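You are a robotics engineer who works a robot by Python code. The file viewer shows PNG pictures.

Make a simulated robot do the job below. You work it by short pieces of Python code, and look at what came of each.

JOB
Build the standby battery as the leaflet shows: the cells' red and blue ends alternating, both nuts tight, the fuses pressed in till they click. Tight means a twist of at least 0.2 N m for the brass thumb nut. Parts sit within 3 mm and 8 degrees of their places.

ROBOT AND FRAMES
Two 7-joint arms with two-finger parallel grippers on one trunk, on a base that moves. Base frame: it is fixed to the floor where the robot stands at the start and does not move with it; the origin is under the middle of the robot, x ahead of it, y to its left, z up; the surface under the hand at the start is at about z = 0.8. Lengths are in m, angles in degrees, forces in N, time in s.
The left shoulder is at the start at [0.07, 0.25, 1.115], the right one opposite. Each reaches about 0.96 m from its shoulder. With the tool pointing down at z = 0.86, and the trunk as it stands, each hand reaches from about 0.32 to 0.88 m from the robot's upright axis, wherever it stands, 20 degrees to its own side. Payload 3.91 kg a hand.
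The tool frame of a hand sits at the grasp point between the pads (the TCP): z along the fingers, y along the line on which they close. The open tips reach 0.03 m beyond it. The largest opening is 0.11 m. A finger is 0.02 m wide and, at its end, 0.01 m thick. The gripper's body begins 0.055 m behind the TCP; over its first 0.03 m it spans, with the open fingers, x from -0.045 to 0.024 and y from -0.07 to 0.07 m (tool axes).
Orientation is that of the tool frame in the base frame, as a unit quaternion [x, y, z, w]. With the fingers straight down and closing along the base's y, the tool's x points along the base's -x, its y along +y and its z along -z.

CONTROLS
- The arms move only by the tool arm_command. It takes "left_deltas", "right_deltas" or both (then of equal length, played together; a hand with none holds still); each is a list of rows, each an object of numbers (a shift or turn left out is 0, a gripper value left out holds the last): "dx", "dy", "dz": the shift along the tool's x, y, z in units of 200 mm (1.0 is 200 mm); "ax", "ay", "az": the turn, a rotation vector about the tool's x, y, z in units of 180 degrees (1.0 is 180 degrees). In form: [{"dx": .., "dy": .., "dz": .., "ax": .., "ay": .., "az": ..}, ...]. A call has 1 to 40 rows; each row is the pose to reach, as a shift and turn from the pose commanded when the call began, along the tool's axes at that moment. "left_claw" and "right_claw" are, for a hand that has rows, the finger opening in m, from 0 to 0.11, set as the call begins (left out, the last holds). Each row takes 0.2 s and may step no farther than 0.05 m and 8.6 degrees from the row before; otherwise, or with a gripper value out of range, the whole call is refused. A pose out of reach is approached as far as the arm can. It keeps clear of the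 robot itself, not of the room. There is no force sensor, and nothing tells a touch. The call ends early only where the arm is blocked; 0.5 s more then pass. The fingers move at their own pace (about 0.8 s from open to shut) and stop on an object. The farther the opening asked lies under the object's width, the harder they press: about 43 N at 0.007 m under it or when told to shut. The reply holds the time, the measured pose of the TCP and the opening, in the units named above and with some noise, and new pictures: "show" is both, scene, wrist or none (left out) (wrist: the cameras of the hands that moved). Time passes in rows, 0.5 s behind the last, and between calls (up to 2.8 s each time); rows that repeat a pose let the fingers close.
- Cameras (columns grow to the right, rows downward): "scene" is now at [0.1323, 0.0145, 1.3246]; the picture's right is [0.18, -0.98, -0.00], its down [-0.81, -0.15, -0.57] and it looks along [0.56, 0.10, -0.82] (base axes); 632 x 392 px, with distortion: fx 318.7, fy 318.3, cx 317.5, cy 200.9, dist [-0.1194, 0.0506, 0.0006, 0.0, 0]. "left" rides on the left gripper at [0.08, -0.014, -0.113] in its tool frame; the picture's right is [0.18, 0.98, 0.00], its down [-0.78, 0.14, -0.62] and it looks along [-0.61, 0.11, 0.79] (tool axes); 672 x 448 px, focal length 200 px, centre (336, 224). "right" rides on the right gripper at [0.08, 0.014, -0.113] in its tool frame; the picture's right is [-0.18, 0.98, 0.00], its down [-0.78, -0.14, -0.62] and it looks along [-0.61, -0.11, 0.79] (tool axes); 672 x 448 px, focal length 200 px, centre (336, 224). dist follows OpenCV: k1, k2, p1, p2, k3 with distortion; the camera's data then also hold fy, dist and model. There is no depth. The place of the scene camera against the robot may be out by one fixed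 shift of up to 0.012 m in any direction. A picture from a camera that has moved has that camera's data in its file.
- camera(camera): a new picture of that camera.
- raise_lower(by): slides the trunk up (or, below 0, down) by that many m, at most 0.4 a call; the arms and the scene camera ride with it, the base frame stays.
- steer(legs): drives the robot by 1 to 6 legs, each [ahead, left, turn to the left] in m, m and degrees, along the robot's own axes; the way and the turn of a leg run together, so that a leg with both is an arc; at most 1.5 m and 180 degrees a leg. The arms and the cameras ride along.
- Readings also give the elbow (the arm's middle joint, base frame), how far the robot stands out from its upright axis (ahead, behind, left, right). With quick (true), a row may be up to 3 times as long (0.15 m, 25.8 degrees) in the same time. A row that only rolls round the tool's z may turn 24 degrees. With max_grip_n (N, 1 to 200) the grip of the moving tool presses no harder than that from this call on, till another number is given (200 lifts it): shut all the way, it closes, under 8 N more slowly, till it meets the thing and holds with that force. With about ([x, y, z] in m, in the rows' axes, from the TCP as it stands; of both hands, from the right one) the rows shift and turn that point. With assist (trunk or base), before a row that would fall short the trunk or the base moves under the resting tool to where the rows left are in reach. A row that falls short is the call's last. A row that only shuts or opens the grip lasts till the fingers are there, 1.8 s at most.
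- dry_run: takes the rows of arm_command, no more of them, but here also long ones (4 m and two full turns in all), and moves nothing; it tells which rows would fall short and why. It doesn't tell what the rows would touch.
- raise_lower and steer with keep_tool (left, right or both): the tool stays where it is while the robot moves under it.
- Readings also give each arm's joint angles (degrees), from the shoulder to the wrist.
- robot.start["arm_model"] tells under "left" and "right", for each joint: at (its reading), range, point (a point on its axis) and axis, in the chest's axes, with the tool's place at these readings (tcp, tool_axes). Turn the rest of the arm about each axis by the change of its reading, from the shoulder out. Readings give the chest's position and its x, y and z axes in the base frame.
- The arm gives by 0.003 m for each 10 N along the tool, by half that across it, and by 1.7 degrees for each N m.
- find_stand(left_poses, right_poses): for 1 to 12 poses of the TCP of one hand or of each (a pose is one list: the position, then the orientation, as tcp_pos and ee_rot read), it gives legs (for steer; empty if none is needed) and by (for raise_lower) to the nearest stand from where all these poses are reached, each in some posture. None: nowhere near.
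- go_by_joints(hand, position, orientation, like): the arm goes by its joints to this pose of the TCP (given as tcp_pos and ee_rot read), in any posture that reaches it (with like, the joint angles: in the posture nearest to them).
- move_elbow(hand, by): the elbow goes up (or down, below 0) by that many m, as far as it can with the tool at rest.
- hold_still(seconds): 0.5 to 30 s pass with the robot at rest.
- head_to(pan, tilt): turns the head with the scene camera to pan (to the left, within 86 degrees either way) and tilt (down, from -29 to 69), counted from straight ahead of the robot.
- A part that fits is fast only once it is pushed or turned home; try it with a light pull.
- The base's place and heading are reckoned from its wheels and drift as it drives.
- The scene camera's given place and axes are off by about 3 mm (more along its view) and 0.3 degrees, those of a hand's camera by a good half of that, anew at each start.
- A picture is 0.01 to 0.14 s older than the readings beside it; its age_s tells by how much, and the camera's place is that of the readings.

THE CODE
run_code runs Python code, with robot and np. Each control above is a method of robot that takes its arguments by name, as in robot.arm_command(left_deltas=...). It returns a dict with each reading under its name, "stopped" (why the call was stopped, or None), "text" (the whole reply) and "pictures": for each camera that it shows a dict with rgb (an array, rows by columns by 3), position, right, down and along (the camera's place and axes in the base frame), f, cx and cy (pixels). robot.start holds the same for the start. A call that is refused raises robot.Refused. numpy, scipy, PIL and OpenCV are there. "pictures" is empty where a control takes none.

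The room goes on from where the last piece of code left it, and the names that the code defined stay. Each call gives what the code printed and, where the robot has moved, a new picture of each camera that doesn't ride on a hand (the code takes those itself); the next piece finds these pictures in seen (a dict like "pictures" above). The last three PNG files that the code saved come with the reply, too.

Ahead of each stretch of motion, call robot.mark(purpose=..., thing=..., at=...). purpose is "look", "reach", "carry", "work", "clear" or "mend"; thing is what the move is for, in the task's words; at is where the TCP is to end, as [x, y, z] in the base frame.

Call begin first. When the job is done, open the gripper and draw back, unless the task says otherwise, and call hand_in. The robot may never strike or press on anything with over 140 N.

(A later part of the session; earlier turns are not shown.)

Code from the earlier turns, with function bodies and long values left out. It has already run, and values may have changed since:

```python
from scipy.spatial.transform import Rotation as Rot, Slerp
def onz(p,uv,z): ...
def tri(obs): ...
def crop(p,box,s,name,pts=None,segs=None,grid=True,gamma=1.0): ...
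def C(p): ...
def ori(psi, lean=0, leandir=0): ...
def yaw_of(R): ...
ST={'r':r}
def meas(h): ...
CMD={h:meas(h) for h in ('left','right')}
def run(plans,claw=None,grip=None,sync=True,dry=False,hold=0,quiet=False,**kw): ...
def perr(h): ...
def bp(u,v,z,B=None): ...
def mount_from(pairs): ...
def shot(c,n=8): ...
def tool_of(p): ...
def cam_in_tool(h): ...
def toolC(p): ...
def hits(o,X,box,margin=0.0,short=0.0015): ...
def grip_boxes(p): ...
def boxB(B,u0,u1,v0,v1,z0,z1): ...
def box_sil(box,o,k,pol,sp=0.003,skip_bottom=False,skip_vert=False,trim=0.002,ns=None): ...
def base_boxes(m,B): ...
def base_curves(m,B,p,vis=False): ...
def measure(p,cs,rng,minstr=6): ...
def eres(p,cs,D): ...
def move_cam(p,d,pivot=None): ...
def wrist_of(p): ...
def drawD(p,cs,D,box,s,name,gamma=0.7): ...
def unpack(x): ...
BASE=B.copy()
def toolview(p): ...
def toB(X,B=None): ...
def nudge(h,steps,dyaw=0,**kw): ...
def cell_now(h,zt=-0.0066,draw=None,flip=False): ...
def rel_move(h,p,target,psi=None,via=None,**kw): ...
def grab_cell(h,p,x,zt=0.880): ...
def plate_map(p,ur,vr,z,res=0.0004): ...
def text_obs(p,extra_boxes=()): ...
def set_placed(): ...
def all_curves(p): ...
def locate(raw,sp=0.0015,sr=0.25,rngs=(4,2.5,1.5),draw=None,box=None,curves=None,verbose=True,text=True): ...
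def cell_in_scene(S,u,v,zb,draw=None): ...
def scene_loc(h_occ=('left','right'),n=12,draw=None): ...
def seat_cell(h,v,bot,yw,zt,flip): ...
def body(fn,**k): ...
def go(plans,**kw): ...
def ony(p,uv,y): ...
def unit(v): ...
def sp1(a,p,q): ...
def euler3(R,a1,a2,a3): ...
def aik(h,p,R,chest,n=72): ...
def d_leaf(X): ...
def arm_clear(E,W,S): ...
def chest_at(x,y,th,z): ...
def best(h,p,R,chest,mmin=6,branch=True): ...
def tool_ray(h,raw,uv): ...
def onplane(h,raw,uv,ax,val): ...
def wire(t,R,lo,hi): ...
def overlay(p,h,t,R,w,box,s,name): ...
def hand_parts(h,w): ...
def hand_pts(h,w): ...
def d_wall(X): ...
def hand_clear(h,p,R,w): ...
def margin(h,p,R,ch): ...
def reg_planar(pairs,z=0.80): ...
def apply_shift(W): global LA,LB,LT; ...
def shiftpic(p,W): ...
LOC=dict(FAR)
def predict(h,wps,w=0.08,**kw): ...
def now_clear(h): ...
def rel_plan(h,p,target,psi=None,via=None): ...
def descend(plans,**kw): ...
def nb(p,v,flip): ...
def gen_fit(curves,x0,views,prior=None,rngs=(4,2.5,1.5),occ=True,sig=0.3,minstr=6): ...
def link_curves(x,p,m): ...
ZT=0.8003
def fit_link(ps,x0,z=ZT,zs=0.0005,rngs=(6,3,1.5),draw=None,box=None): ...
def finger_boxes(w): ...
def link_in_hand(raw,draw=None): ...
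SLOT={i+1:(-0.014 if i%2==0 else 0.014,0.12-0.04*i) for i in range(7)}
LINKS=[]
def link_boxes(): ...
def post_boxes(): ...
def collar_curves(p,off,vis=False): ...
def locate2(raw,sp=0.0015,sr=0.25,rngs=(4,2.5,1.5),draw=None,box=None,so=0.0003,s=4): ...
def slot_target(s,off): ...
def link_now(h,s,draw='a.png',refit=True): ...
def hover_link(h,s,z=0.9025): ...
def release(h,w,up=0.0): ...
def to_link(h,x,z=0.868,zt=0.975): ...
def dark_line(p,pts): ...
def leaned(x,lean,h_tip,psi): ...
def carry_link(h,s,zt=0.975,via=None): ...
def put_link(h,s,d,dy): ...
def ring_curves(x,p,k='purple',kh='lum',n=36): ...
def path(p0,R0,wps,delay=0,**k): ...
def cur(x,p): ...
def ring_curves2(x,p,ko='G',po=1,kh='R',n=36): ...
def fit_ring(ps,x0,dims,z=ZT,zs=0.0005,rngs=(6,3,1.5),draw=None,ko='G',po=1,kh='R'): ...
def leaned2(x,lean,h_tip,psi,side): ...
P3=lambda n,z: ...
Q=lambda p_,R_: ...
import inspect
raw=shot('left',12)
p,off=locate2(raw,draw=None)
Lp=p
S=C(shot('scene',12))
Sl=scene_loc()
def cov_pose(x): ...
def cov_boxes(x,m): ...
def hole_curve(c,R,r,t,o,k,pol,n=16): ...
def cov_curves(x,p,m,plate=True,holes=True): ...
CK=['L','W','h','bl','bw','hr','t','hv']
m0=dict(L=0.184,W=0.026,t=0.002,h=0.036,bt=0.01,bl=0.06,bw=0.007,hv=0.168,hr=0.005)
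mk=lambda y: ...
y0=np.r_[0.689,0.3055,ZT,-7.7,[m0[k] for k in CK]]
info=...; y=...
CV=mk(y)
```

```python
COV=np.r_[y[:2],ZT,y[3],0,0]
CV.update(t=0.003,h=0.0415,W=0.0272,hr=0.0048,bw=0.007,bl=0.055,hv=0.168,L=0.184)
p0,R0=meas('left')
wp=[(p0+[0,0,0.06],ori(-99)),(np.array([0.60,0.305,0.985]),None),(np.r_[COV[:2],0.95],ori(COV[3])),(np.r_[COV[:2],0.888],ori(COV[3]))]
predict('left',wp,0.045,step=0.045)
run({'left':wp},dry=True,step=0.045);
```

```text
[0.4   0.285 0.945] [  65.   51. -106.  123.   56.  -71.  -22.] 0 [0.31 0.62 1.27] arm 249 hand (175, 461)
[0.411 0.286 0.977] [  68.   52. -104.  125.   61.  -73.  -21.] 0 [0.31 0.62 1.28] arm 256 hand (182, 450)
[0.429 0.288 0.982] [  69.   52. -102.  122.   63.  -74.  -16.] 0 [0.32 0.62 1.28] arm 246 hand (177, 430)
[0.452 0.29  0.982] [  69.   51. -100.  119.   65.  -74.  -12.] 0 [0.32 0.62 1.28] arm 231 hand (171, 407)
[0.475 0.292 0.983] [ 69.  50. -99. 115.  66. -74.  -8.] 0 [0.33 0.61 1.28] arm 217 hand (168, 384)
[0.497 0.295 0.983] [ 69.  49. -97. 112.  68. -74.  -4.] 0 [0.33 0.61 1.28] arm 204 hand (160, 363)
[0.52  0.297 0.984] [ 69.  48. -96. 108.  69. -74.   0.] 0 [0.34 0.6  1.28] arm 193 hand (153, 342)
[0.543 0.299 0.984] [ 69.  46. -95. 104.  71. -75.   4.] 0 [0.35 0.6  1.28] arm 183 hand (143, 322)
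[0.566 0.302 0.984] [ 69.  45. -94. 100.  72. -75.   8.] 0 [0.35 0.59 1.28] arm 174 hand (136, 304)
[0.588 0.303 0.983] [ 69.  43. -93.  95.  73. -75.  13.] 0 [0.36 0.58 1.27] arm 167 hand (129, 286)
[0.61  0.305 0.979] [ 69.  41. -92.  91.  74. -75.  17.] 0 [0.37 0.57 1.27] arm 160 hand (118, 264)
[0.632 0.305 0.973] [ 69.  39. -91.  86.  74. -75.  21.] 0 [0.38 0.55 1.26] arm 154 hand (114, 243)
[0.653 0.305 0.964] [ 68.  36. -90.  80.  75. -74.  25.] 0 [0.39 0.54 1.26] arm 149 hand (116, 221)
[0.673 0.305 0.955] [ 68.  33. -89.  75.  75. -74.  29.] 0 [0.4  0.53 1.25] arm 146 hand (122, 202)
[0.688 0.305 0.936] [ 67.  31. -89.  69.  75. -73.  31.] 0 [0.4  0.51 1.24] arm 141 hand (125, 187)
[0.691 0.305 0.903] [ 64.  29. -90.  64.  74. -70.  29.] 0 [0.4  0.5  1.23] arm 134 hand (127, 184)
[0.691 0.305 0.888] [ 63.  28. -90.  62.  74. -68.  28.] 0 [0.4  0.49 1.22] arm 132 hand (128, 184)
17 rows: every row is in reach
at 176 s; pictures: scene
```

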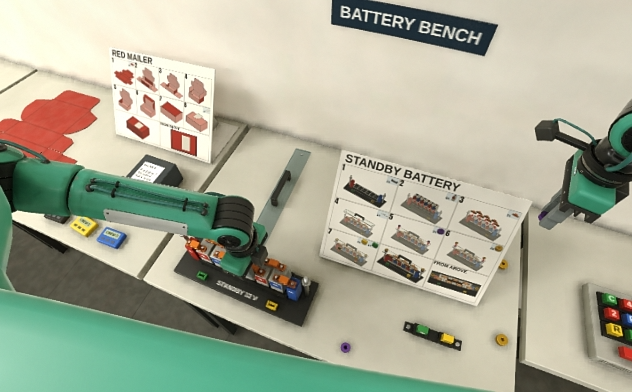

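```python
robot.mark(purpose='reach',thing='cover',at=[float(COV[0]),float(COV[1]),0.845])
r=go({'left':wp},step=0.045)
rawH=shot('left',12);pH=C(rawH)
def fit_cov(ps,x0,prior=None,rngs=(6,3,1.5),**k):
    x,info=gen_fit(lambda x,p:cov_curves(x,p,CV,**k),x0,ps,prior=prior,rngs=rngs);print('cover',np.round(x,4),info['n'],info['med']);return x,info
x,info=fit_cov([pH],COV,prior=lambda x:np.r_[(x[2]-ZT)/0.001,x[4:]/0.2])
drawD(pH,cov_curves(x,pH,CV),info['Ds'][0],(230,0,440,250),4,'a.png')
Sl=scene_loc()
for s in range(1,8):
    u,v=SLOT[s];xl=fit_link([Sl],np.r_[bp(u,v,0)[:2],BASE[2]+90],z=0.888,zs=0.001,rngs=(2,1.5));print(s,np.round(toB(np.r_[xl[:2],xl[3]])-[u,v,0],4))
crop(Sl,(170,210,330,330),7,'b.png')
```

```text
left [0.6932, 0.3032, 0.8876] yaw -7.45 z [ 0.  0. -1.] w 0.021 q [63.3, 27.6, -89.7, 62.2, 73.7, -68.4, 28.6] elb [0.3994, 0.4856, 1.2191]
t 179.9 base [0.0179, 0.059, 1.6] chest [0.0233, 0.0592, 1.3823]
  err mm [ 2.13 -1.94 -0.4 ] deg [0.   0.   0.03] 17 rows
["left joints allow a turn about the tool's z of: [200.0, -150.0]"]
cover [ 0.6908  0.3055  0.8007 -7.6369 -0.0692 -0.6428] 65 0.14
locate [ 0.1 -0.8 -0.6] [ 0.09  0.06 -0.08] 131 med 0.18 text [(0.0, 0.0), (-0.2, -0.1), (-0.2, -0.1), (-0.1, -0.1)]
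link [ 0.4292  0.4439 78.3418  0.8883] 51 0.19
1 [0.0009 0.0017 0.8883]
link [ 0.4505  0.3993 80.047   0.8883] 63 0.31
2 [0.0013 0.0013 0.8883]
link [ 0.4158  0.3634 81.4492  0.8884] 62 0.27
3 [0.0011 0.0001 0.8884]
link [ 0.4359  0.3192 79.4792  0.8883] 64 0.34
4 [ 0.0003 -0.0002  0.8883]
link [ 0.4012  0.2838 81.6129  0.8883] 69 0.29
5 [ 0.     -0.0009  0.8883]
link [ 0.4234  0.2401 80.7645  0.8883] 68 0.31
6 [ 0.0011 -0.0003  0.8883]
link [ 0.3884  0.2058 79.3413  0.8882] 77 0.33
7 [0.0003 0.0001 0.8882]
at 180 s; pictures: scene, a.png, b.png
```

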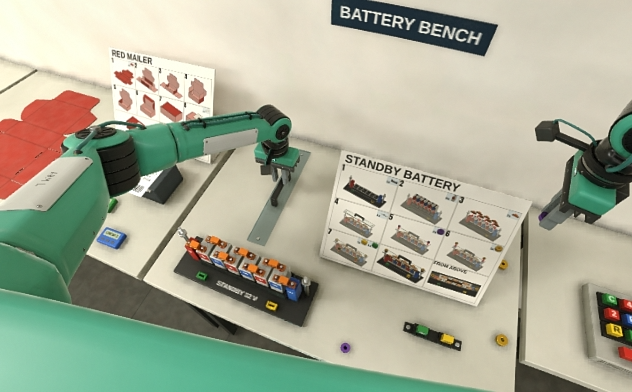

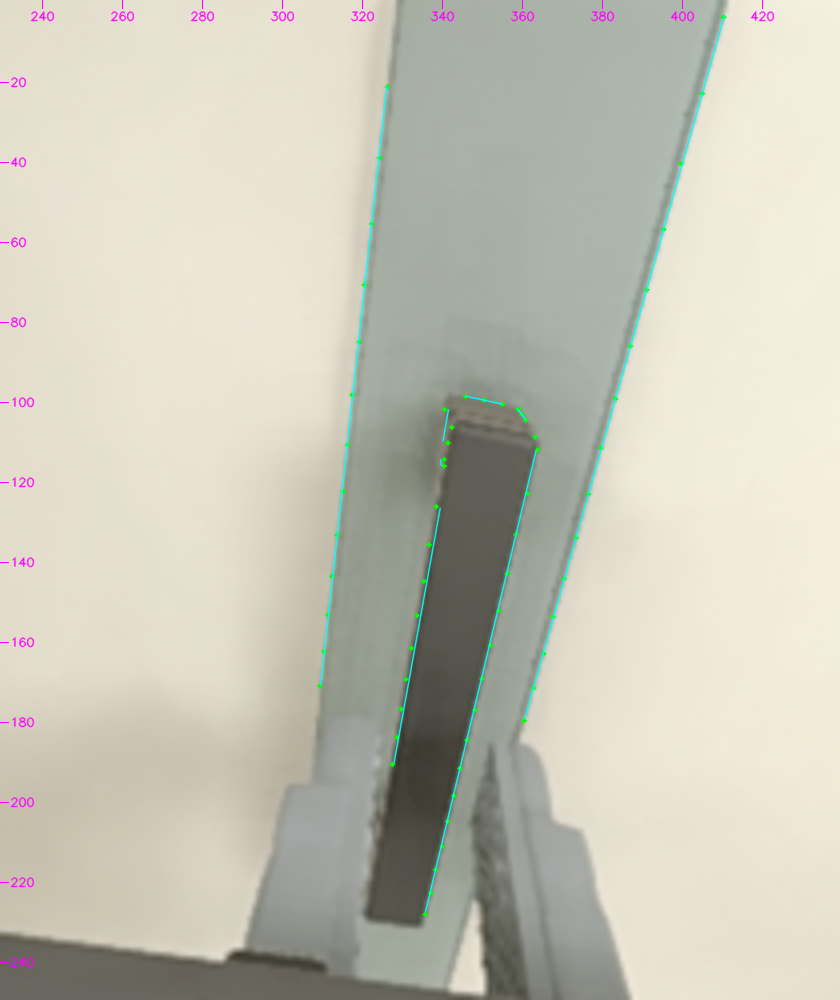

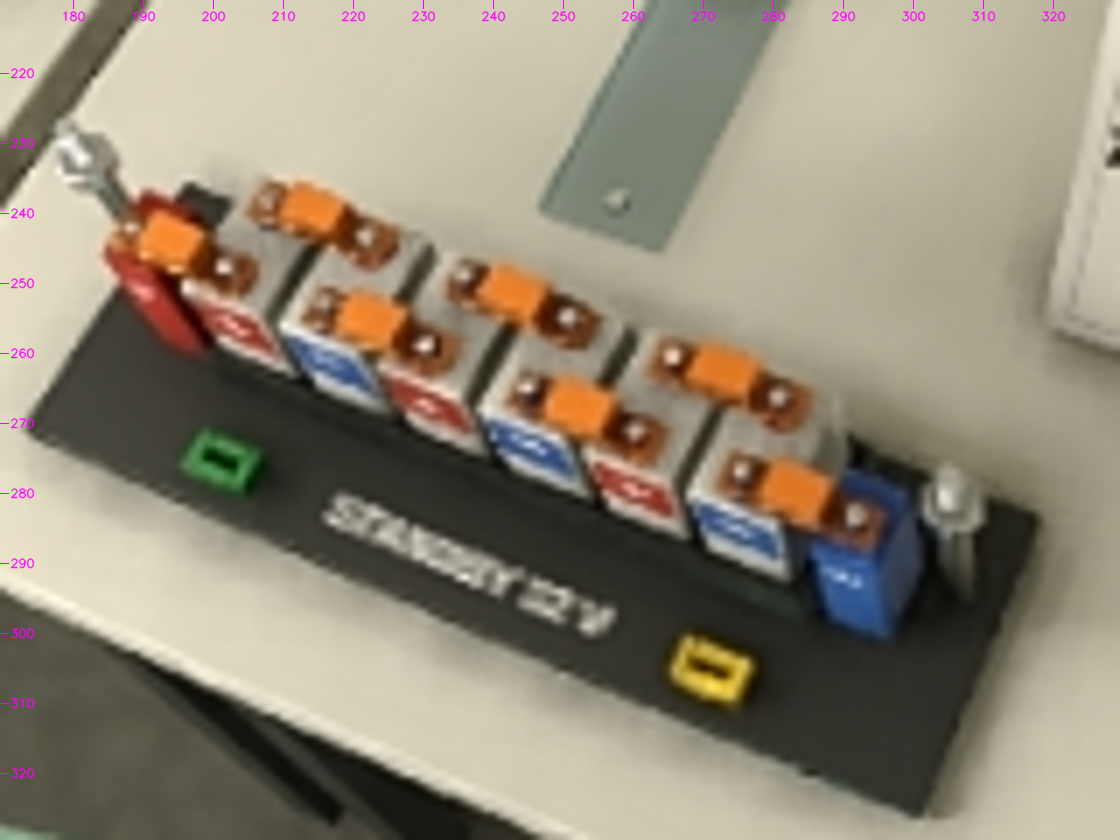

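```python
SA=Sl;COV=np.r_[x[:2],ZT,x[3],0,0]
pl=rel_plan('left',pH,np.r_[COV[:2],0.846],COV[3],via=0.2)
r=descend({'left':pl},claw={'left':0.036},step=0.014)
raw=shot('left',12);pG=C(raw)
x,info=fit_cov([pG],COV,prior=lambda x:np.r_[(x[2]-ZT)/0.001,x[4:]/0.2])
t,R=toolC(pG);print('in tool',R.inv().apply(x[:3]-t),x[3]-yaw_of(R))
drawD(pG,cov_curves(x,pG,CV),info['Ds'][0],(230,0,440,250),4,'a.png')
```

```text
left [0.6869, 0.3056, 0.8457] yaw -7.57 z [ 0.  0. -1.] w 0.0361 q [60.1, 25.6, -89.5, 57.4, 72.7, -65.2, 26.5] elb [0.396, 0.4781, 1.1981]
t 181.2 base [0.0179, 0.059, 1.6] chest [0.0233, 0.0593, 1.3822]
  err mm [ 0.97 -1.46 -1.31] deg [0.   0.   0.08] 5 rows
["left joints allow a turn about the tool's z of: [190.0, -150.0]"]
cover [ 0.6888  0.3063  0.7998 -7.6122 -0.0557 -0.3538] 56 0.28
in tool [-0.0005 -0.0004  0.0459] -0.059625468742654064
at 181 s; pictures: scene, a.png
```

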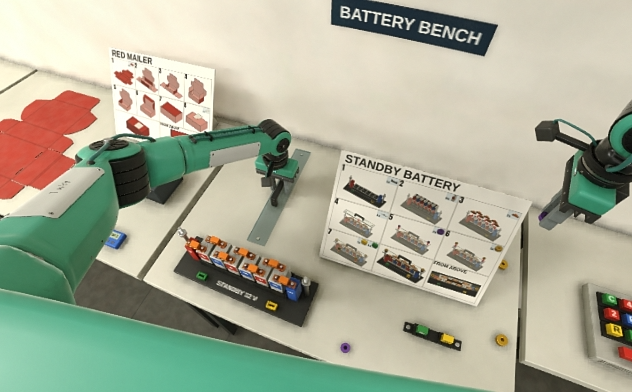

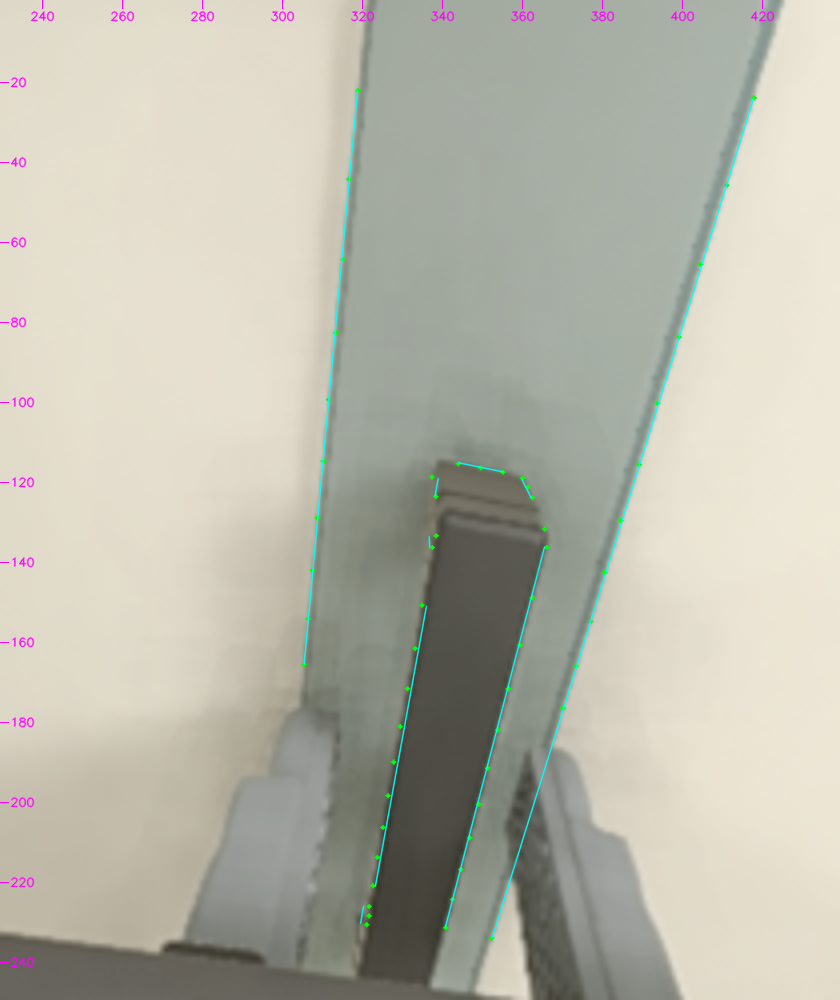

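```python
r=run({'left':[]},claw={'left':0.005},sync=False)
raw=shot('left',16);pG=C(raw)
x,info=fit_cov([pG],COV,prior=lambda x:np.r_[(x[2]-ZT)/0.001,x[4:]/0.2]);t,R=toolC(pG);print('in tool',R.inv().apply(x[:3]-t),x[3]-yaw_of(R),r['left_width'])
def cov_pts(p,R):
    g=np.array([[a,b,0.046] for a in np.linspace(-.184,.184,21) for b in (-.027,0,.027)]);return p+R.apply(g)
p0,R0=meas('left');tgt=bp(0,0,0.925+0.046+0.012)
wp=[(p0+[0,0,0.03],R0),(p0+[-0.02,0,0.15],ori(-10)),(np.array([0.55,0.318,1.005]),ori(-48)),(tgt+[0,0,0.02],ori(BASE[2]-90)),(tgt,ori(BASE[2]-90))]
for p_,R_ in path(p0,R0,wp,step=0.035,astep=6.5):
    X=cov_pts(p_,R_);inb=np.array([toB(q) for q in X]);m=(np.abs(inb[:,0])<0.05)&(np.abs(inb[:,1])<0.2)
    print(np.round(p_,3),round(yaw_of(R_)),'leaf',round(1000*d_leaf(X).min()),'wall',round(1000*d_wall(X).min()),'over battery z',X[m,2].min().round(3) if m.any() else None, 'min x',X[:,0].min().round(3))
run({'left':wp},dry=True,step=0.035,astep=6.5);
print(meas('right'),ST['r']['right_joint angles'],ST['r']['right_elbow'] if 'right_elbow' in ST['r'] else ST['r'].keys())
```

```text
left [0.6869, 0.3058, 0.846] yaw -7.57 z [-0.0001 -0.002  -1.    ] w 0.0154 q [60.0, 25.7, -89.4, 57.5, 72.8, -65.1, 26.4] elb [0.3952, 0.4771, 1.1979]
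t 181.8 base [0.0179, 0.059, 1.6] chest [0.0231, 0.0593, 1.3823]
  err mm [ 0.97 -1.26 -1.01] deg [-0.11  0.01  0.08] 1 rows
["left joints allow a turn about the tool's z of: [190.0, -150.0]"]
cover [ 0.6937  0.3066  0.8004 -7.6413 -0.1015 -0.2218] 46 0.25
in tool [-0.005   0.0008  0.0469] 0.004113154615299486 0.0154
[0.687 0.306 0.865] -8 leaf 153 wall 54 over battery z None min x 0.501
[0.683 0.306 0.899] -8 leaf 154 wall 58 over battery z None min x 0.497
[0.677 0.306 0.933] -9 leaf 154 wall 63 over battery z None min x 0.491
[0.671 0.306 0.967] -9 leaf 154 wall 70 over battery z None min x 0.485
[0.655 0.307 0.99 ] -12 leaf 154 wall 85 over battery z 0.944 min x 0.469
[0.64  0.309 0.997] -19 leaf 151 wall 99 over battery z 0.951 min x 0.457
[0.621 0.311 1.   ] -25 leaf 142 wall 120 over battery z 0.954 min x 0.443
[0.601 0.313 1.001] -31 leaf 125 wall 143 over battery z 0.955 min x 0.43
[0.581 0.315 1.003] -38 leaf 103 wall 169 over battery z 0.957 min x 0.419
[0.562 0.316 1.004] -44 leaf 76 wall 197 over battery z 0.958 min x 0.411
[0.543 0.318 1.004] -51 leaf 46 wall 225 over battery z 0.958 min x 0.406
[0.528 0.319 1.004] -57 leaf 17 wall 253 over battery z 0.958 min x 0.405
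[0.512 0.319 1.004] -63 leaf 19 wall 283 over battery z 0.958 min x 0.405
[0.496 0.32  1.004] -70 leaf 22 wall 315 over battery z 0.958 min x 0.407
[0.48  0.32  1.004] -76 leaf 41 wall 347 over battery z 0.958 min x 0.41
[0.464 0.321 1.004] -83 leaf 70 wall 382 over battery z 0.958 min x 0.414
[0.448 0.321 1.003] -89 leaf 101 wall 417 over battery z 0.957 min x 0.418
[0.432 0.321 1.003] -96 leaf 132 wall 453 over battery z 0.957 min x 0.387
[0.422 0.322 0.995] -100 leaf 147 wall 475 over battery z 0.949 min x 0.365
[0.422 0.322 0.983] -100 leaf 141 wall 475 over battery z 0.937 min x 0.365
20 rows: every row is in reach
(array([ 0.504 , -0.2577,  1.1618]), Rotation.from_matrix(array([[ 0.3276,  0.9448,  0.0016],
                            [ 0.9448, -0.3276,  0.0012],
                            [ 0.0016,  0.0012, -1.    ]]))) [101.3, 67.5, -108.2, 121.3, -90.4, 81.0, -16.3] [0.2724, -0.5472, 1.4112]
at 182 s; pictures: scene
```

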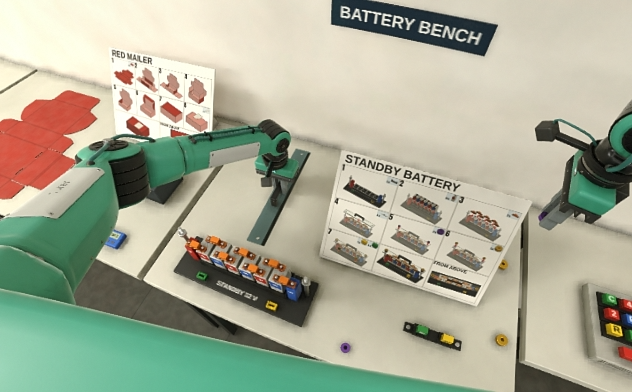

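```python
drawD(pG,cov_curves(x,pG,CV),info['Ds'][0],(230,0,440,250),4,'a.png')
S2=scene_loc();S2['occ']=S2['occ']+[]
xs,info=fit_cov([S2],COV,prior=lambda x:np.r_[(x[2]-ZT)/0.001,x[4:]/0.2],rngs=(3,2,1.5))
drawD(S2,cov_curves(xs,S2,CV),info['Ds'][0],(235,135,325,255),9,'b.png')
xa,info=fit_cov([SA],COV,prior=lambda x:np.r_[(x[2]-ZT)/0.001,x[4:]/0.2],rngs=(3,2,1.5))
```

```text
locate [ 0.1 -1.  -0.4] [ 0.1   0.06 -0.07] 130 med 0.18 text [(0.1, 0.1), (-0.2, -0.1), (-0.2, -0.1), (-0.2, -0.1)]
cover [ 0.6899  0.3062  0.799  -7.4427  0.0531 -0.5106] 83 0.17
cover [ 0.6888  0.3042  0.8004 -7.7372  0.116  -0.0771] 92 0.18
at 182 s; pictures: a.png, b.png
```

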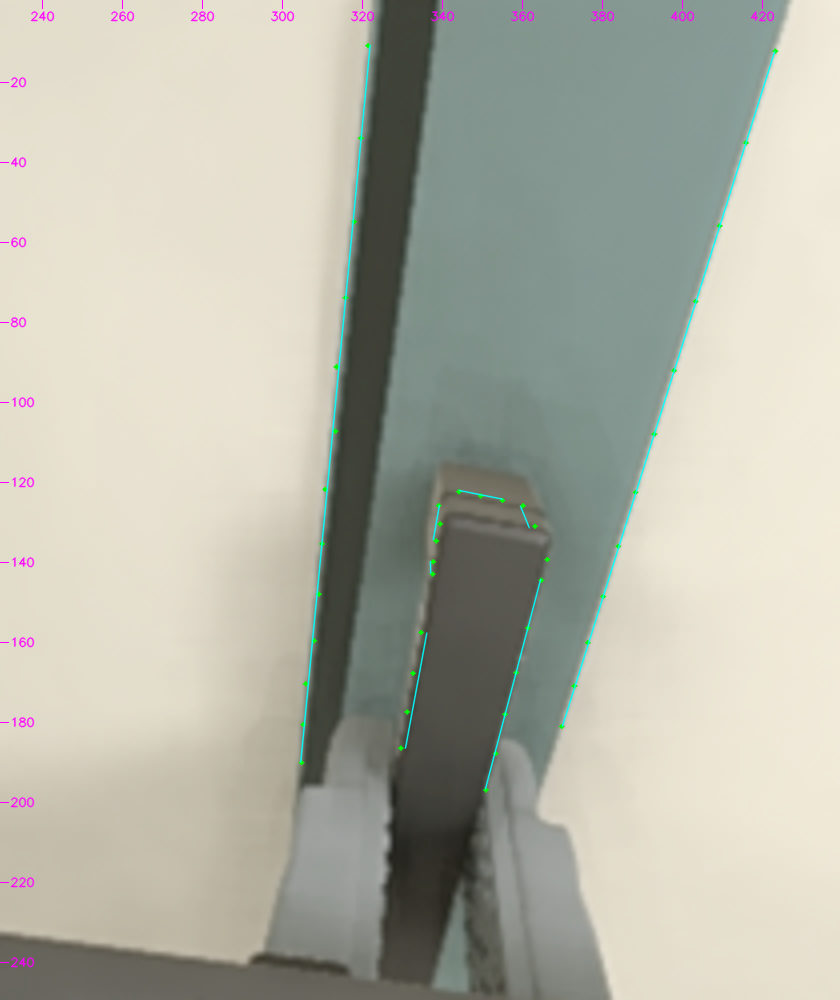

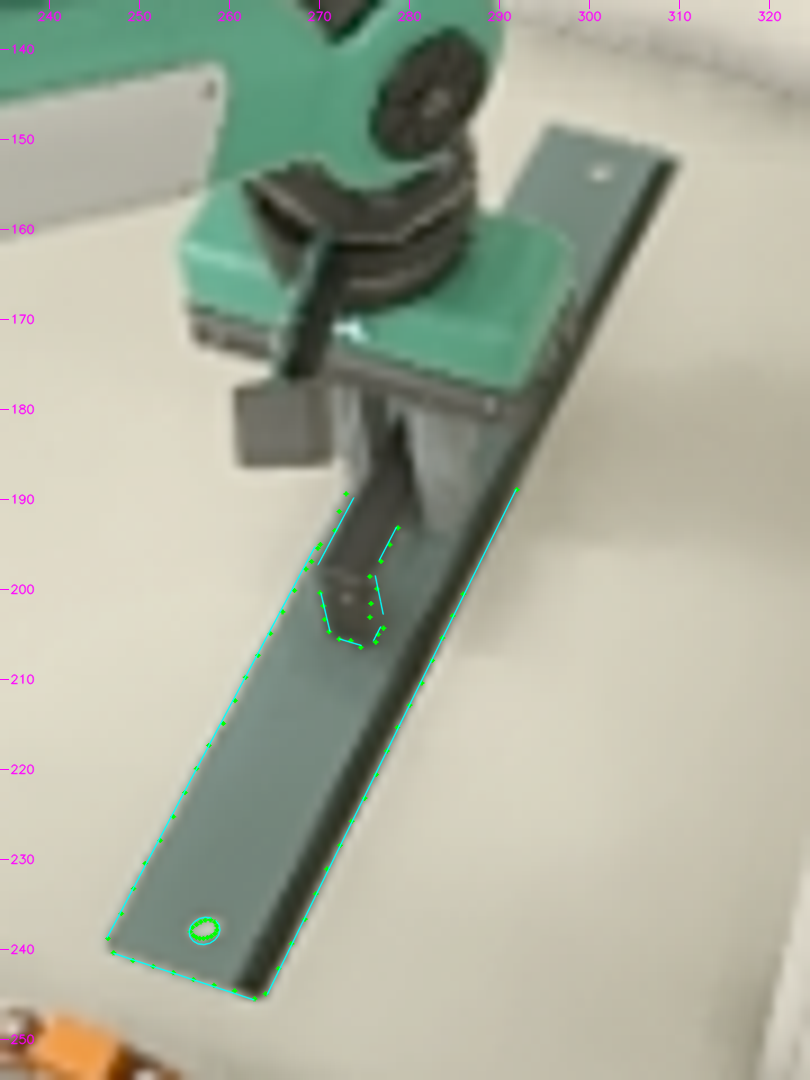

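```python
p0,R0=meas('left');tgt=bp(0,0,0.925+0.047+0.012)
wpL=[(p0+[0,0,0.03],R0),(p0+[-0.02,0.003,0.15],ori(-9)),(np.array([0.52,0.335,1.005]),ori(-42)),(tgt+[0,0,0.02],ori(BASE[2]-90)),(tgt,ori(BASE[2]-90))]
PL=path(p0,R0,wpL,step=0.035,astep=6.5)
pr,Rr=meas('right');tr=bp(0,-0.225,0.985)
wpR=[(np.array([0.40,-0.12,1.13]),ori(-105)),(tr+[0,-0.03,0.05],ori(BASE[2]-90)),(tr,ori(BASE[2]-90))]
PR=path(pr,Rr,wpR,step=0.04,delay=7)
print(len(PL),len(PR))
for i in range(max(len(PL),len(PR))):
    p_,R_=PL[min(i,len(PL)-1)];q_,Q_=PR[min(i,len(PR)-1)]
    X=cov_pts(p_,R_);HR_=q_+Q_.apply(hand_pts('right',0.02));HL_=p_+R_.apply(hand_pts('left',0.015))
    from scipy.spatial import cKDTree
    T=cKDTree(HR_)
    print(np.round(p_,3),round(yaw_of(R_)),'leaf',round(1000*d_leaf(X).min()),'R-cover',round(1000*T.query(X)[0].min()),'R-L',round(1000*T.query(HL_)[0].min()))
predict('right',wpR,0.02,step=0.04)
run({'left':dict(wps=wpL,step=0.035,astep=6.5),'right':dict(wps=wpR,step=0.04,delay=7)},dry=True);
```

```text
20 20
[0.687 0.306 0.865] -8 leaf 153 R-cover 625 R-L 486
[0.683 0.306 0.9  ] -8 leaf 154 R-cover 610 R-L 472
[0.677 0.307 0.934] -8 leaf 155 R-cover 591 R-L 459
[0.671 0.308 0.968] -9 leaf 155 R-cover 570 R-L 449
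[0.652 0.311 0.992] -11 leaf 157 R-cover 558 R-L 442
[0.628 0.316 0.998] -18 leaf 155 R-cover 551 R-L 440
[0.599 0.321 1.   ] -24 leaf 143 R-cover 534 R-L 440
[0.57  0.326 1.002] -31 leaf 121 R-cover 500 R-L 426
[0.541 0.331 1.004] -37 leaf 93 R-cover 459 R-L 399
[0.517 0.332 1.004] -44 leaf 60 R-cover 420 R-L 369
[0.506 0.332 1.005] -50 leaf 38 R-cover 386 R-L 340
[0.495 0.331 1.005] -57 leaf 32 R-cover 344 R-L 308
[0.484 0.33  1.005] -63 leaf 38 R-cover 294 R-L 272
[0.473 0.329 1.005] -70 leaf 41 R-cover 242 R-L 235
[0.462 0.327 1.004] -76 leaf 57 R-cover 193 R-L 199
[0.451 0.326 1.004] -83 leaf 82 R-cover 146 R-L 163
[0.44  0.324 1.004] -89 leaf 108 R-cover 103 R-L 127
[0.429 0.323 1.004] -96 leaf 135 R-cover 64 R-L 100
[0.422 0.322 0.996] -100 leaf 148 R-cover 42 R-L 82
[0.422 0.322 0.984] -100 leaf 142 R-cover 36 R-L 75
[ 0.492 -0.241  1.158] [ 101.   66. -108.  123.  -91.   80.  -13.] 0 [ 0.28 -0.54  1.41] arm 255 hand (110, 280)
[ 0.469 -0.212  1.151] [ 100.   64. -109.  128.  -93.   80.   -7.] 0 [ 0.3  -0.53  1.41] arm 259 hand (129, 308)
[ 0.447 -0.182  1.144] [  99.   60. -109.  131.  -94.   79.   -1.] 0 [ 0.32 -0.52  1.41] arm 266 hand (149, 335)
[ 0.424 -0.152  1.137] [  97.   56. -109.  135.  -96.   78.    6.] 0 [ 0.34 -0.5   1.41] arm 275 hand (168, 362)
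[ 0.406 -0.121  1.128] [  95.   51. -109.  136.  -98.   78.   13.] 0 [ 0.37 -0.48  1.4 ] arm 281 hand (183, 386)
[ 0.397 -0.087  1.114] [  93.   44. -109.  136. -101.   77.   18.] 0 [ 0.4  -0.45  1.39] arm 279 hand (188, 401)
[ 0.394 -0.053  1.097] [  90.   38. -109.  133. -103.   76.   22.] 0 [ 0.43 -0.41  1.38] arm 272 hand (186, 409)
[ 0.392 -0.02   1.08 ] [  88.   32. -109.  131. -105.   76.   25.] 0 [ 0.45 -0.37  1.36] arm 265 hand (184, 418)
[0.389 0.014 1.063] [  86.   26. -109.  127. -106.   76.   27.] 0 [ 0.47 -0.34  1.35] arm 253 hand (182, 427)
[0.386 0.048 1.046] [  84.   20. -109.  123. -107.   76.   28.] 0 [ 0.48 -0.3   1.33] arm 234 hand (180, 436)
[0.384 0.077 1.022] [  81.   15. -110.  119. -109.   75.   29.] 0 [ 0.48 -0.27  1.31] arm 215 hand (173, 442)
[0.384 0.093 0.996] [  78.   12. -111.  115. -111.   74.   29.] 0 [ 0.48 -0.25  1.3 ] arm 201 hand (163, 445)
[0.384 0.1   0.985] [  77.   11. -112.  113. -112.   73.   29.] 0 [ 0.48 -0.24  1.29] arm 195 hand (158, 446)
20 rows: every row is in reach
at 182 s; pictures: scene
```

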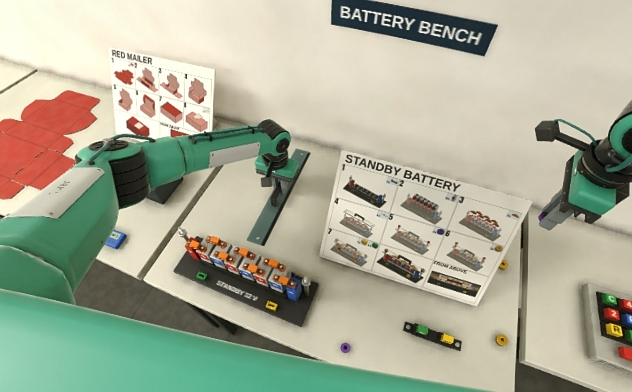

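```python
wpL[2]=(np.array([0.505,0.34,1.005]),ori(-42))
print(min(round(1000*d_leaf(cov_pts(*q)).min()) for q in path(p0,R0,wpL,step=0.01,astep=2)))
robot.mark(purpose='carry',thing='cover',at=[float(v) for v in bp(0,0,0.95)])
r=go({'left':dict(wps=wpL,step=0.035,astep=6.5),'right':dict(wps=wpR,step=0.04,delay=8)})
rawL=shot('left',16);rawR=shot('right',16);S=shot('scene',16)
crop(C(rawL),(220,0,470,250),4,'a.png',gamma=0.8);crop(C(rawR),(220,0,470,250),4,'b.png',gamma=0.8);crop(C(S),(150,180,350,330),6,'c.png')
```

```text
39
left [0.4224, 0.3214, 0.984] yaw -99.82 z [-0.002  -0.0069 -1.    ] w 0.0154 q [68.3, 57.7, -101.3, 124.2, 62.8, -72.7, -29.5] elb [0.2823, 0.6443, 1.2884]
right [0.3826, 0.0974, 0.9846] yaw -99.33 z [-0.0031 -0.0026 -1.    ] w 0.0197 q [77.7, 11.9, -112.3, 114.3, -111.9, 73.3, 29.0] elb [0.4811, -0.2415, 1.2897]
t 187.1 base [0.0179, 0.0591, 1.6] chest [0.0228, 0.0622, 1.3821]
  err mm [ 0.56 -0.35 -0.  ] deg [-0.4   0.11 -0.21] 21 rows
  err mm [-1.7 -2.5 -0.4] deg [-0.15  0.18  0.27] 21 rows
["left joints allow a turn about the tool's z of: [150.0, -210.0]", "right joints allow a turn about the tool's z of: [170.0, -210.0]"]
at 187 s; pictures: scene, a.png, b.png, c.png
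```

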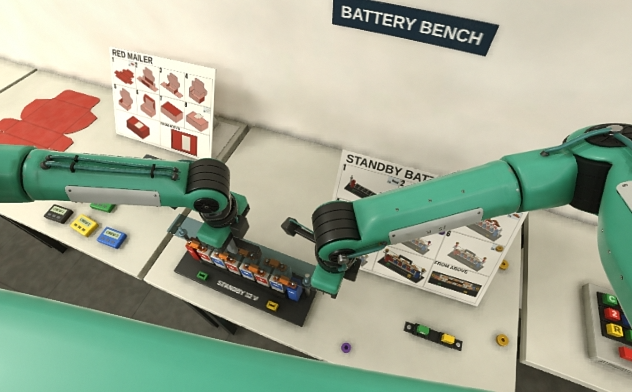

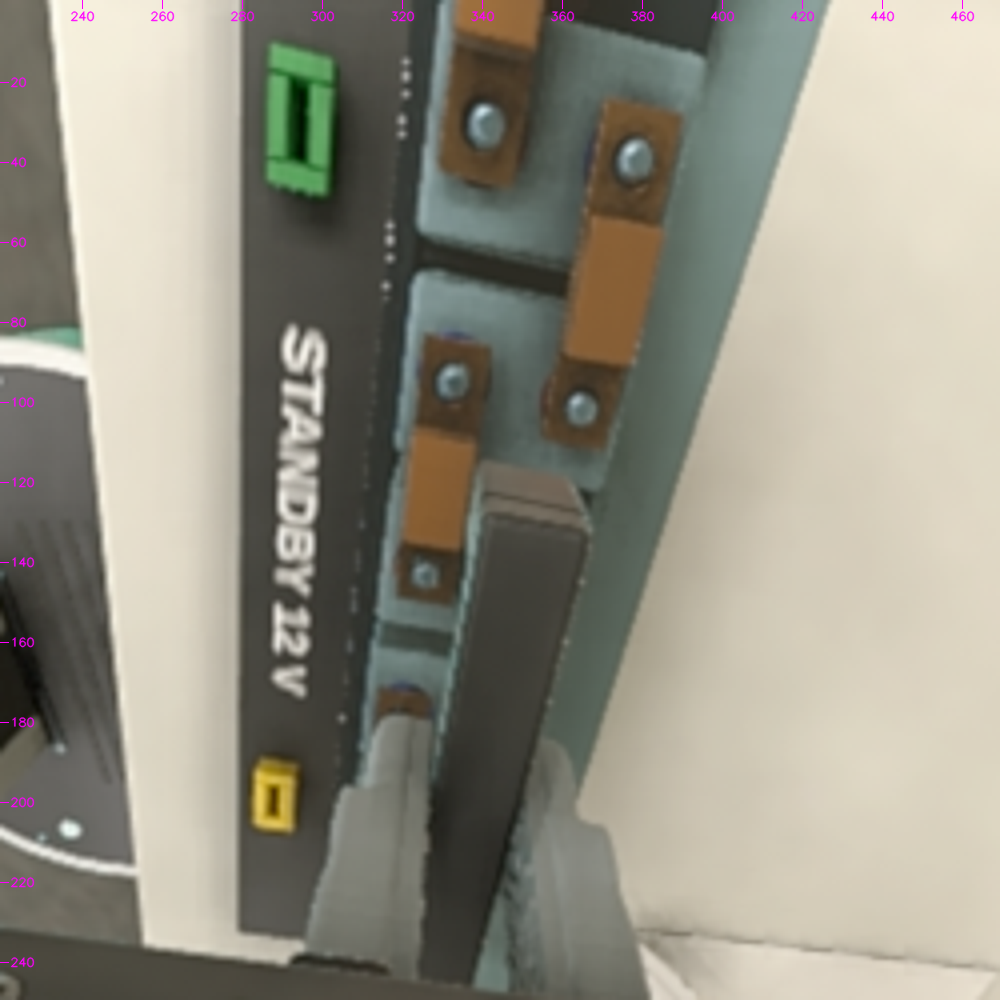

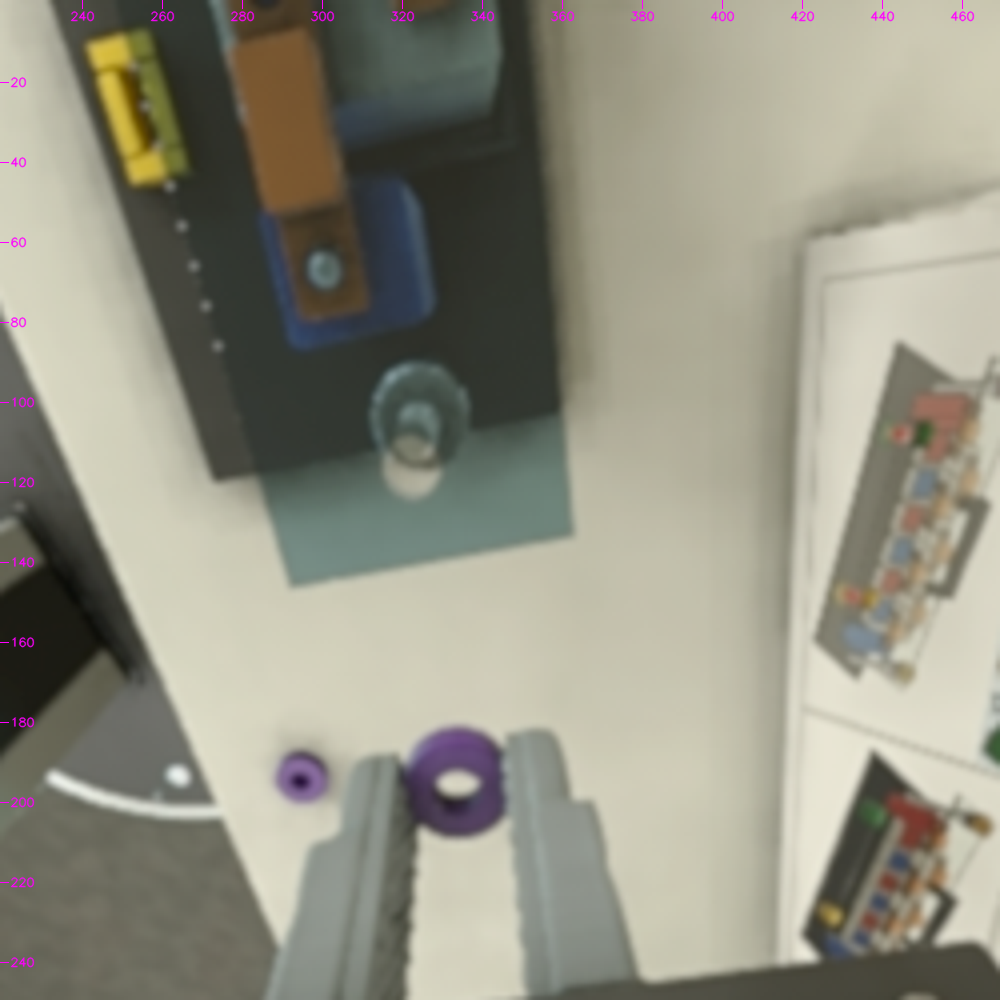

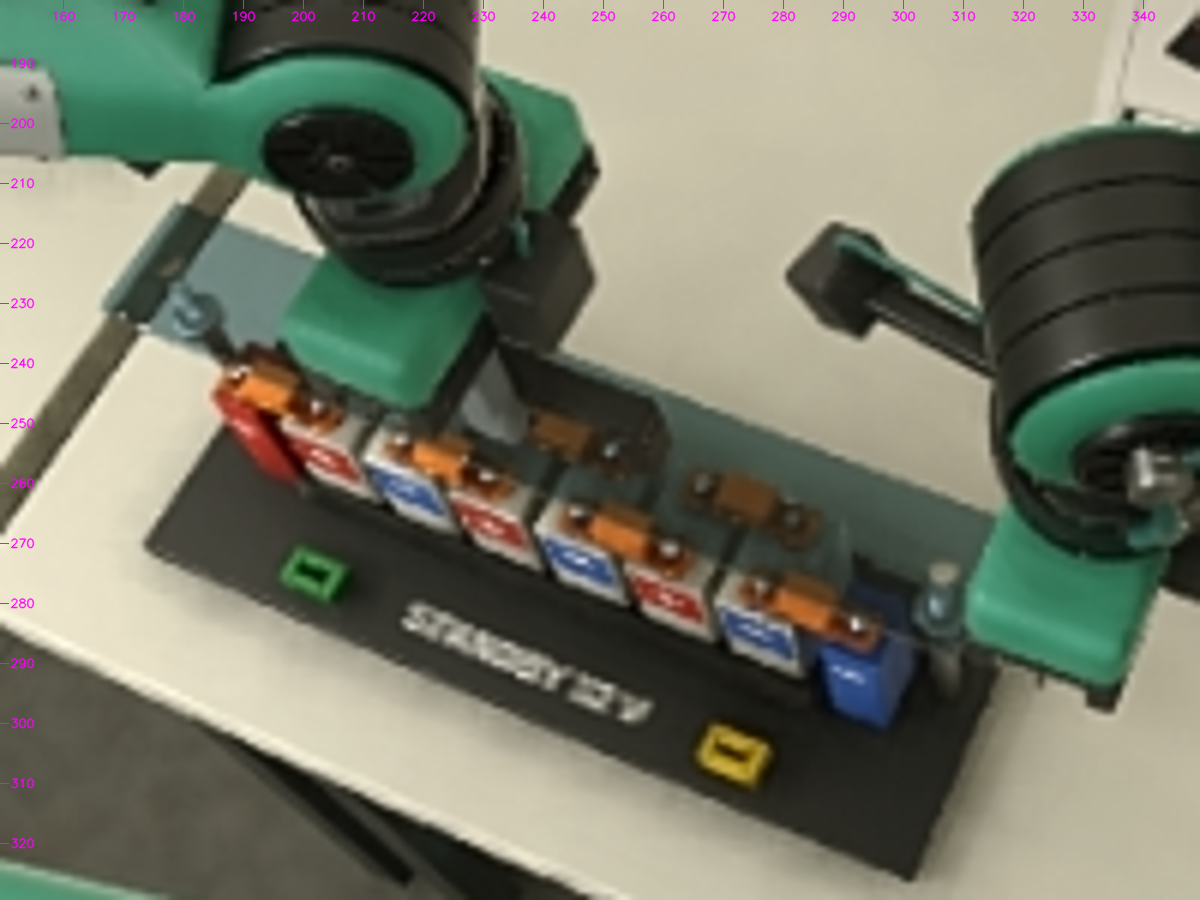

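```python
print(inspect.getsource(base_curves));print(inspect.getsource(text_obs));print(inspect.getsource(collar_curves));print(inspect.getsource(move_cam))
rawL['held']=[([0,0,0.026],[0.056,0.008,0.021])]
pL,off=locate2(rawL,draw='a.png',box=(220,0,470,250))
rawR['held']=[([0.0015,0,0.027],[0.012,0.012,0.004])]
pR=locate(rawR,draw='b.png',box=(220,0,470,250),text=False)
Sl=scene_loc(draw='c.png')
```

```text
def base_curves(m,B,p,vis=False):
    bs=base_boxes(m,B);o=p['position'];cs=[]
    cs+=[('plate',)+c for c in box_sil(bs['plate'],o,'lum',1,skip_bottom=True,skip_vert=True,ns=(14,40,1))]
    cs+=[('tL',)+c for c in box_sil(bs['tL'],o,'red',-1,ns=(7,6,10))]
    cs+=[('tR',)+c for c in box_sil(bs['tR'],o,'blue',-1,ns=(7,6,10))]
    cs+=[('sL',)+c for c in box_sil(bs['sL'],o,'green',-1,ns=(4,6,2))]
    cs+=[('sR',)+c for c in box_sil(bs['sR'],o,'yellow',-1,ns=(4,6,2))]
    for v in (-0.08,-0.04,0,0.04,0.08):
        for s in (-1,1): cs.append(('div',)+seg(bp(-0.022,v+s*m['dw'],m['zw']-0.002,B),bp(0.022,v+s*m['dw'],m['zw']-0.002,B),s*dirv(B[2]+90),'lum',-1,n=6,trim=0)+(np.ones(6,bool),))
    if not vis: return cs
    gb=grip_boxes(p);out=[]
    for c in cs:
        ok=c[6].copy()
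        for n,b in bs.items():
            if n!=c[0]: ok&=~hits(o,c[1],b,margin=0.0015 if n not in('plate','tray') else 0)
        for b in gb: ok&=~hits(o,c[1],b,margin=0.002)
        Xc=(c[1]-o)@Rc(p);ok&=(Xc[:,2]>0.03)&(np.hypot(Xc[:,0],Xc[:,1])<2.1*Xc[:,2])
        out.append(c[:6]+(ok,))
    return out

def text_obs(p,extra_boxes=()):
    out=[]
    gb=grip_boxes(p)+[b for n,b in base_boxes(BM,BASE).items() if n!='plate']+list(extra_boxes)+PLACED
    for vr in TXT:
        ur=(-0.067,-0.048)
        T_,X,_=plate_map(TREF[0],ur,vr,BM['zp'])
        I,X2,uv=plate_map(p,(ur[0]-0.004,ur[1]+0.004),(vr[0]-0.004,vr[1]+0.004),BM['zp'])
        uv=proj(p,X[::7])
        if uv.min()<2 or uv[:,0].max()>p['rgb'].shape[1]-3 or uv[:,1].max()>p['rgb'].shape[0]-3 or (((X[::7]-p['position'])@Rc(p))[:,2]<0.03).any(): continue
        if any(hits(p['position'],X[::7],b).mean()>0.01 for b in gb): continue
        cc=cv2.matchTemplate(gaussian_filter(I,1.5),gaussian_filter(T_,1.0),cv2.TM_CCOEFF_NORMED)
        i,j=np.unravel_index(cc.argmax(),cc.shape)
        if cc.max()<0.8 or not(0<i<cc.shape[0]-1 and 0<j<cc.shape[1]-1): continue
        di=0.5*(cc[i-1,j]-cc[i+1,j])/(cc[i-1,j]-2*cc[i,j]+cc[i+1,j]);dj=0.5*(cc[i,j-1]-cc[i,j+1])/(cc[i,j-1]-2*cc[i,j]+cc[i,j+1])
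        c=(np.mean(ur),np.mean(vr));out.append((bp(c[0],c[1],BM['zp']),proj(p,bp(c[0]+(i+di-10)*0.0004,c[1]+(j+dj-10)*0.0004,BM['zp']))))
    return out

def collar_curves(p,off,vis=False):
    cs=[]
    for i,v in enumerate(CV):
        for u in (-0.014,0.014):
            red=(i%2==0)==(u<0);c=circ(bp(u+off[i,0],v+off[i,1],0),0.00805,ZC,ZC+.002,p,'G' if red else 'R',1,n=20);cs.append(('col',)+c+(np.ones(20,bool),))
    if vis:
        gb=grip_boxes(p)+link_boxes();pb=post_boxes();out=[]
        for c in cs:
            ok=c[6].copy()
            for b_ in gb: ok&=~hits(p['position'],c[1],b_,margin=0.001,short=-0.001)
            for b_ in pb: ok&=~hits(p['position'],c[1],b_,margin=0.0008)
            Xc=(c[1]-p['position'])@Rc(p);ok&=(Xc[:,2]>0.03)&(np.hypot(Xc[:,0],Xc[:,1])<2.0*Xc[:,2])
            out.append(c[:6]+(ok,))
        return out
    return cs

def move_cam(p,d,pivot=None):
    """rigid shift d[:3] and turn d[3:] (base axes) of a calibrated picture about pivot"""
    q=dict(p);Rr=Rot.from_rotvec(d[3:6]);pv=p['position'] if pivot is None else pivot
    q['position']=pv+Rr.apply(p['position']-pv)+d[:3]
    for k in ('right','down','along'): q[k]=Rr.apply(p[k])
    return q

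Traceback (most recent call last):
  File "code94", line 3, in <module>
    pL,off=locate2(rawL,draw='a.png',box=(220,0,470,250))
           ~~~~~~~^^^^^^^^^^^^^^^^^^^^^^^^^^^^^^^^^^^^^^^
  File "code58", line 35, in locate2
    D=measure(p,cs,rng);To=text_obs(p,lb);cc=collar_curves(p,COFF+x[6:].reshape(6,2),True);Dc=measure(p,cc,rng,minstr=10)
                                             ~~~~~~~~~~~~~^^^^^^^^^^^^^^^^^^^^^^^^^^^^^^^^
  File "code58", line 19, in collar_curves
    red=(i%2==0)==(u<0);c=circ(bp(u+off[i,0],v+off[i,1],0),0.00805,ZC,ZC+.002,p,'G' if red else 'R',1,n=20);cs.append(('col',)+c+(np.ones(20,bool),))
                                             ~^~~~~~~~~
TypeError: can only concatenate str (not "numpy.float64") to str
at 187 s; pictures: none, as the robot has not moved
```

```python
CVM=CV;CV=[0.10,0.06,0.02,-0.02,-0.06,-0.10]
def fit_cov(ps,x0,prior=None,rngs=(6,3,1.5),**k):
    x,info=gen_fit(lambda x,p:cov_curves(x,p,CVM,**k),x0,ps,prior=prior,rngs=rngs);print('cover',np.round(x,4),info['n'],info['med']);return x,info
import types,dis
def gl(code):
    s={i.argval for i in dis.get_instructions(code) if i.opname in('LOAD_GLOBAL','LOAD_NAME')}
    for c in code.co_consts:
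        if isinstance(c,types.CodeType): s|=gl(c)
    return s
G=globals();used={}
for n,f in list(G.items()):
    if isinstance(f,types.FunctionType) and f.__code__.co_filename.startswith('code'):
        for g in gl(f.__code__):
            if g in G and not callable(G[g]) and not isinstance(G[g],types.ModuleType): used.setdefault(g,[]).append(n)
print({k:v[:3] for k,v in used.items()})
print(SLOT)
pL,off=locate2(rawL,draw='a.png',box=(220,0,470,250))
rawR['held']=[([0.0015,0,0.027],[0.012,0.012,0.004])]
pR=locate(rawR,draw='b.png',box=(220,0,470,250),text=False)
Sl=scene_loc(draw='c.png')
```

```text
{'ST': ['shot', 'meas', 'show'], 'x0': ['res'], 'nk': ['res', 'unpack'], 'Ds': ['res'], 'CAL': ['C', 'bundle', 'cam_in_tool'], 'AM': ['fk', 'ik'], 'R0q': ['ori'], 'LOG': ['run'], 'robot': ['run', '_shot', 'body'], 'CMD': ['run', 'perr', 'nudge'], 'OBS': ['add', 'bundle'], 'V': ['bundle'], 'CN': ['bundle'], 'SAMEZ': ['bundle'], 'BASE': ['bp', 'orthoB', 'toB'], 'MOUNT': ['tool_of', 'cam_in_tool'], 'keys': ['unpack'], 'views': ['unpack'], 'BM': ['unpack', 'text_obs', 'all_curves'], 'HELD_CELL': ['cell_now'], 'PLACED': ['text_obs', 'set_placed', 'all_curves'], 'TXT': ['text_obs'], 'TREF': ['text_obs', 'apply_shift'], 'CELLS': ['set_placed'], 'GEO': ['aik', 'best', 'predict'], 'LA': ['d_leaf', 'apply_shift'], 'LB': ['d_leaf', 'apply_shift'], 'LT': ['d_leaf', 'apply_shift'], 'WALL': ['d_wall', 'apply_shift', 'dark_line'], 'LOC': ['apply_shift', 'P3'], 'LK': ['fit_link', 'link_now', 'cv'], 'ZC': ['link_boxes', 'post_boxes', 'collar_curves'], 'SLOT': ['link_boxes', 'slot_target', 'hover_link'], 'LINKS': ['link_boxes'], 'CV': ['post_boxes', 'collar_curves'], 'COFF': ['locate2'], 'HL': ['link_now', 'hover_link'], 'ZT': ['leaned', 'leaned2'], 'CK': ['mk'], 'm0': ['mk'], 'CVM': ['fit_cov']}
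{1: (-0.014, 0.12), 2: (0.014, 0.07999999999999999), 3: (-0.014, 0.039999999999999994), 4: (0.014, 0.0), 5: (-0.014, -0.04000000000000001), 6: (0.014, -0.08000000000000002), 7: (-0.014, -0.12)}
locate [-0.5  1.8 -0.8] [-0.02  0.21  0.08] 71 0.16 0  text 4 cells [[-0.2, 0.5, 0.6, 0.3, 0.3, 0.6], [0.2, 0.4, 0.2, -0.4, -0.2, 0.6]]
locate [ 2.8  2.7 -2.5] [-0.36  0.51 -0.16] 95 med 0.26 text []
locate [-0.5 -0.7 -0.8] [ 0.07 -0.02  0.02] 91 med 0.17 text [(0.1, 0.0), (-0.3, -0.2), (-0.2, -0.1), (-0.1, -0.1)]
at 187 s; pictures: a.png, b.png, c.png
```

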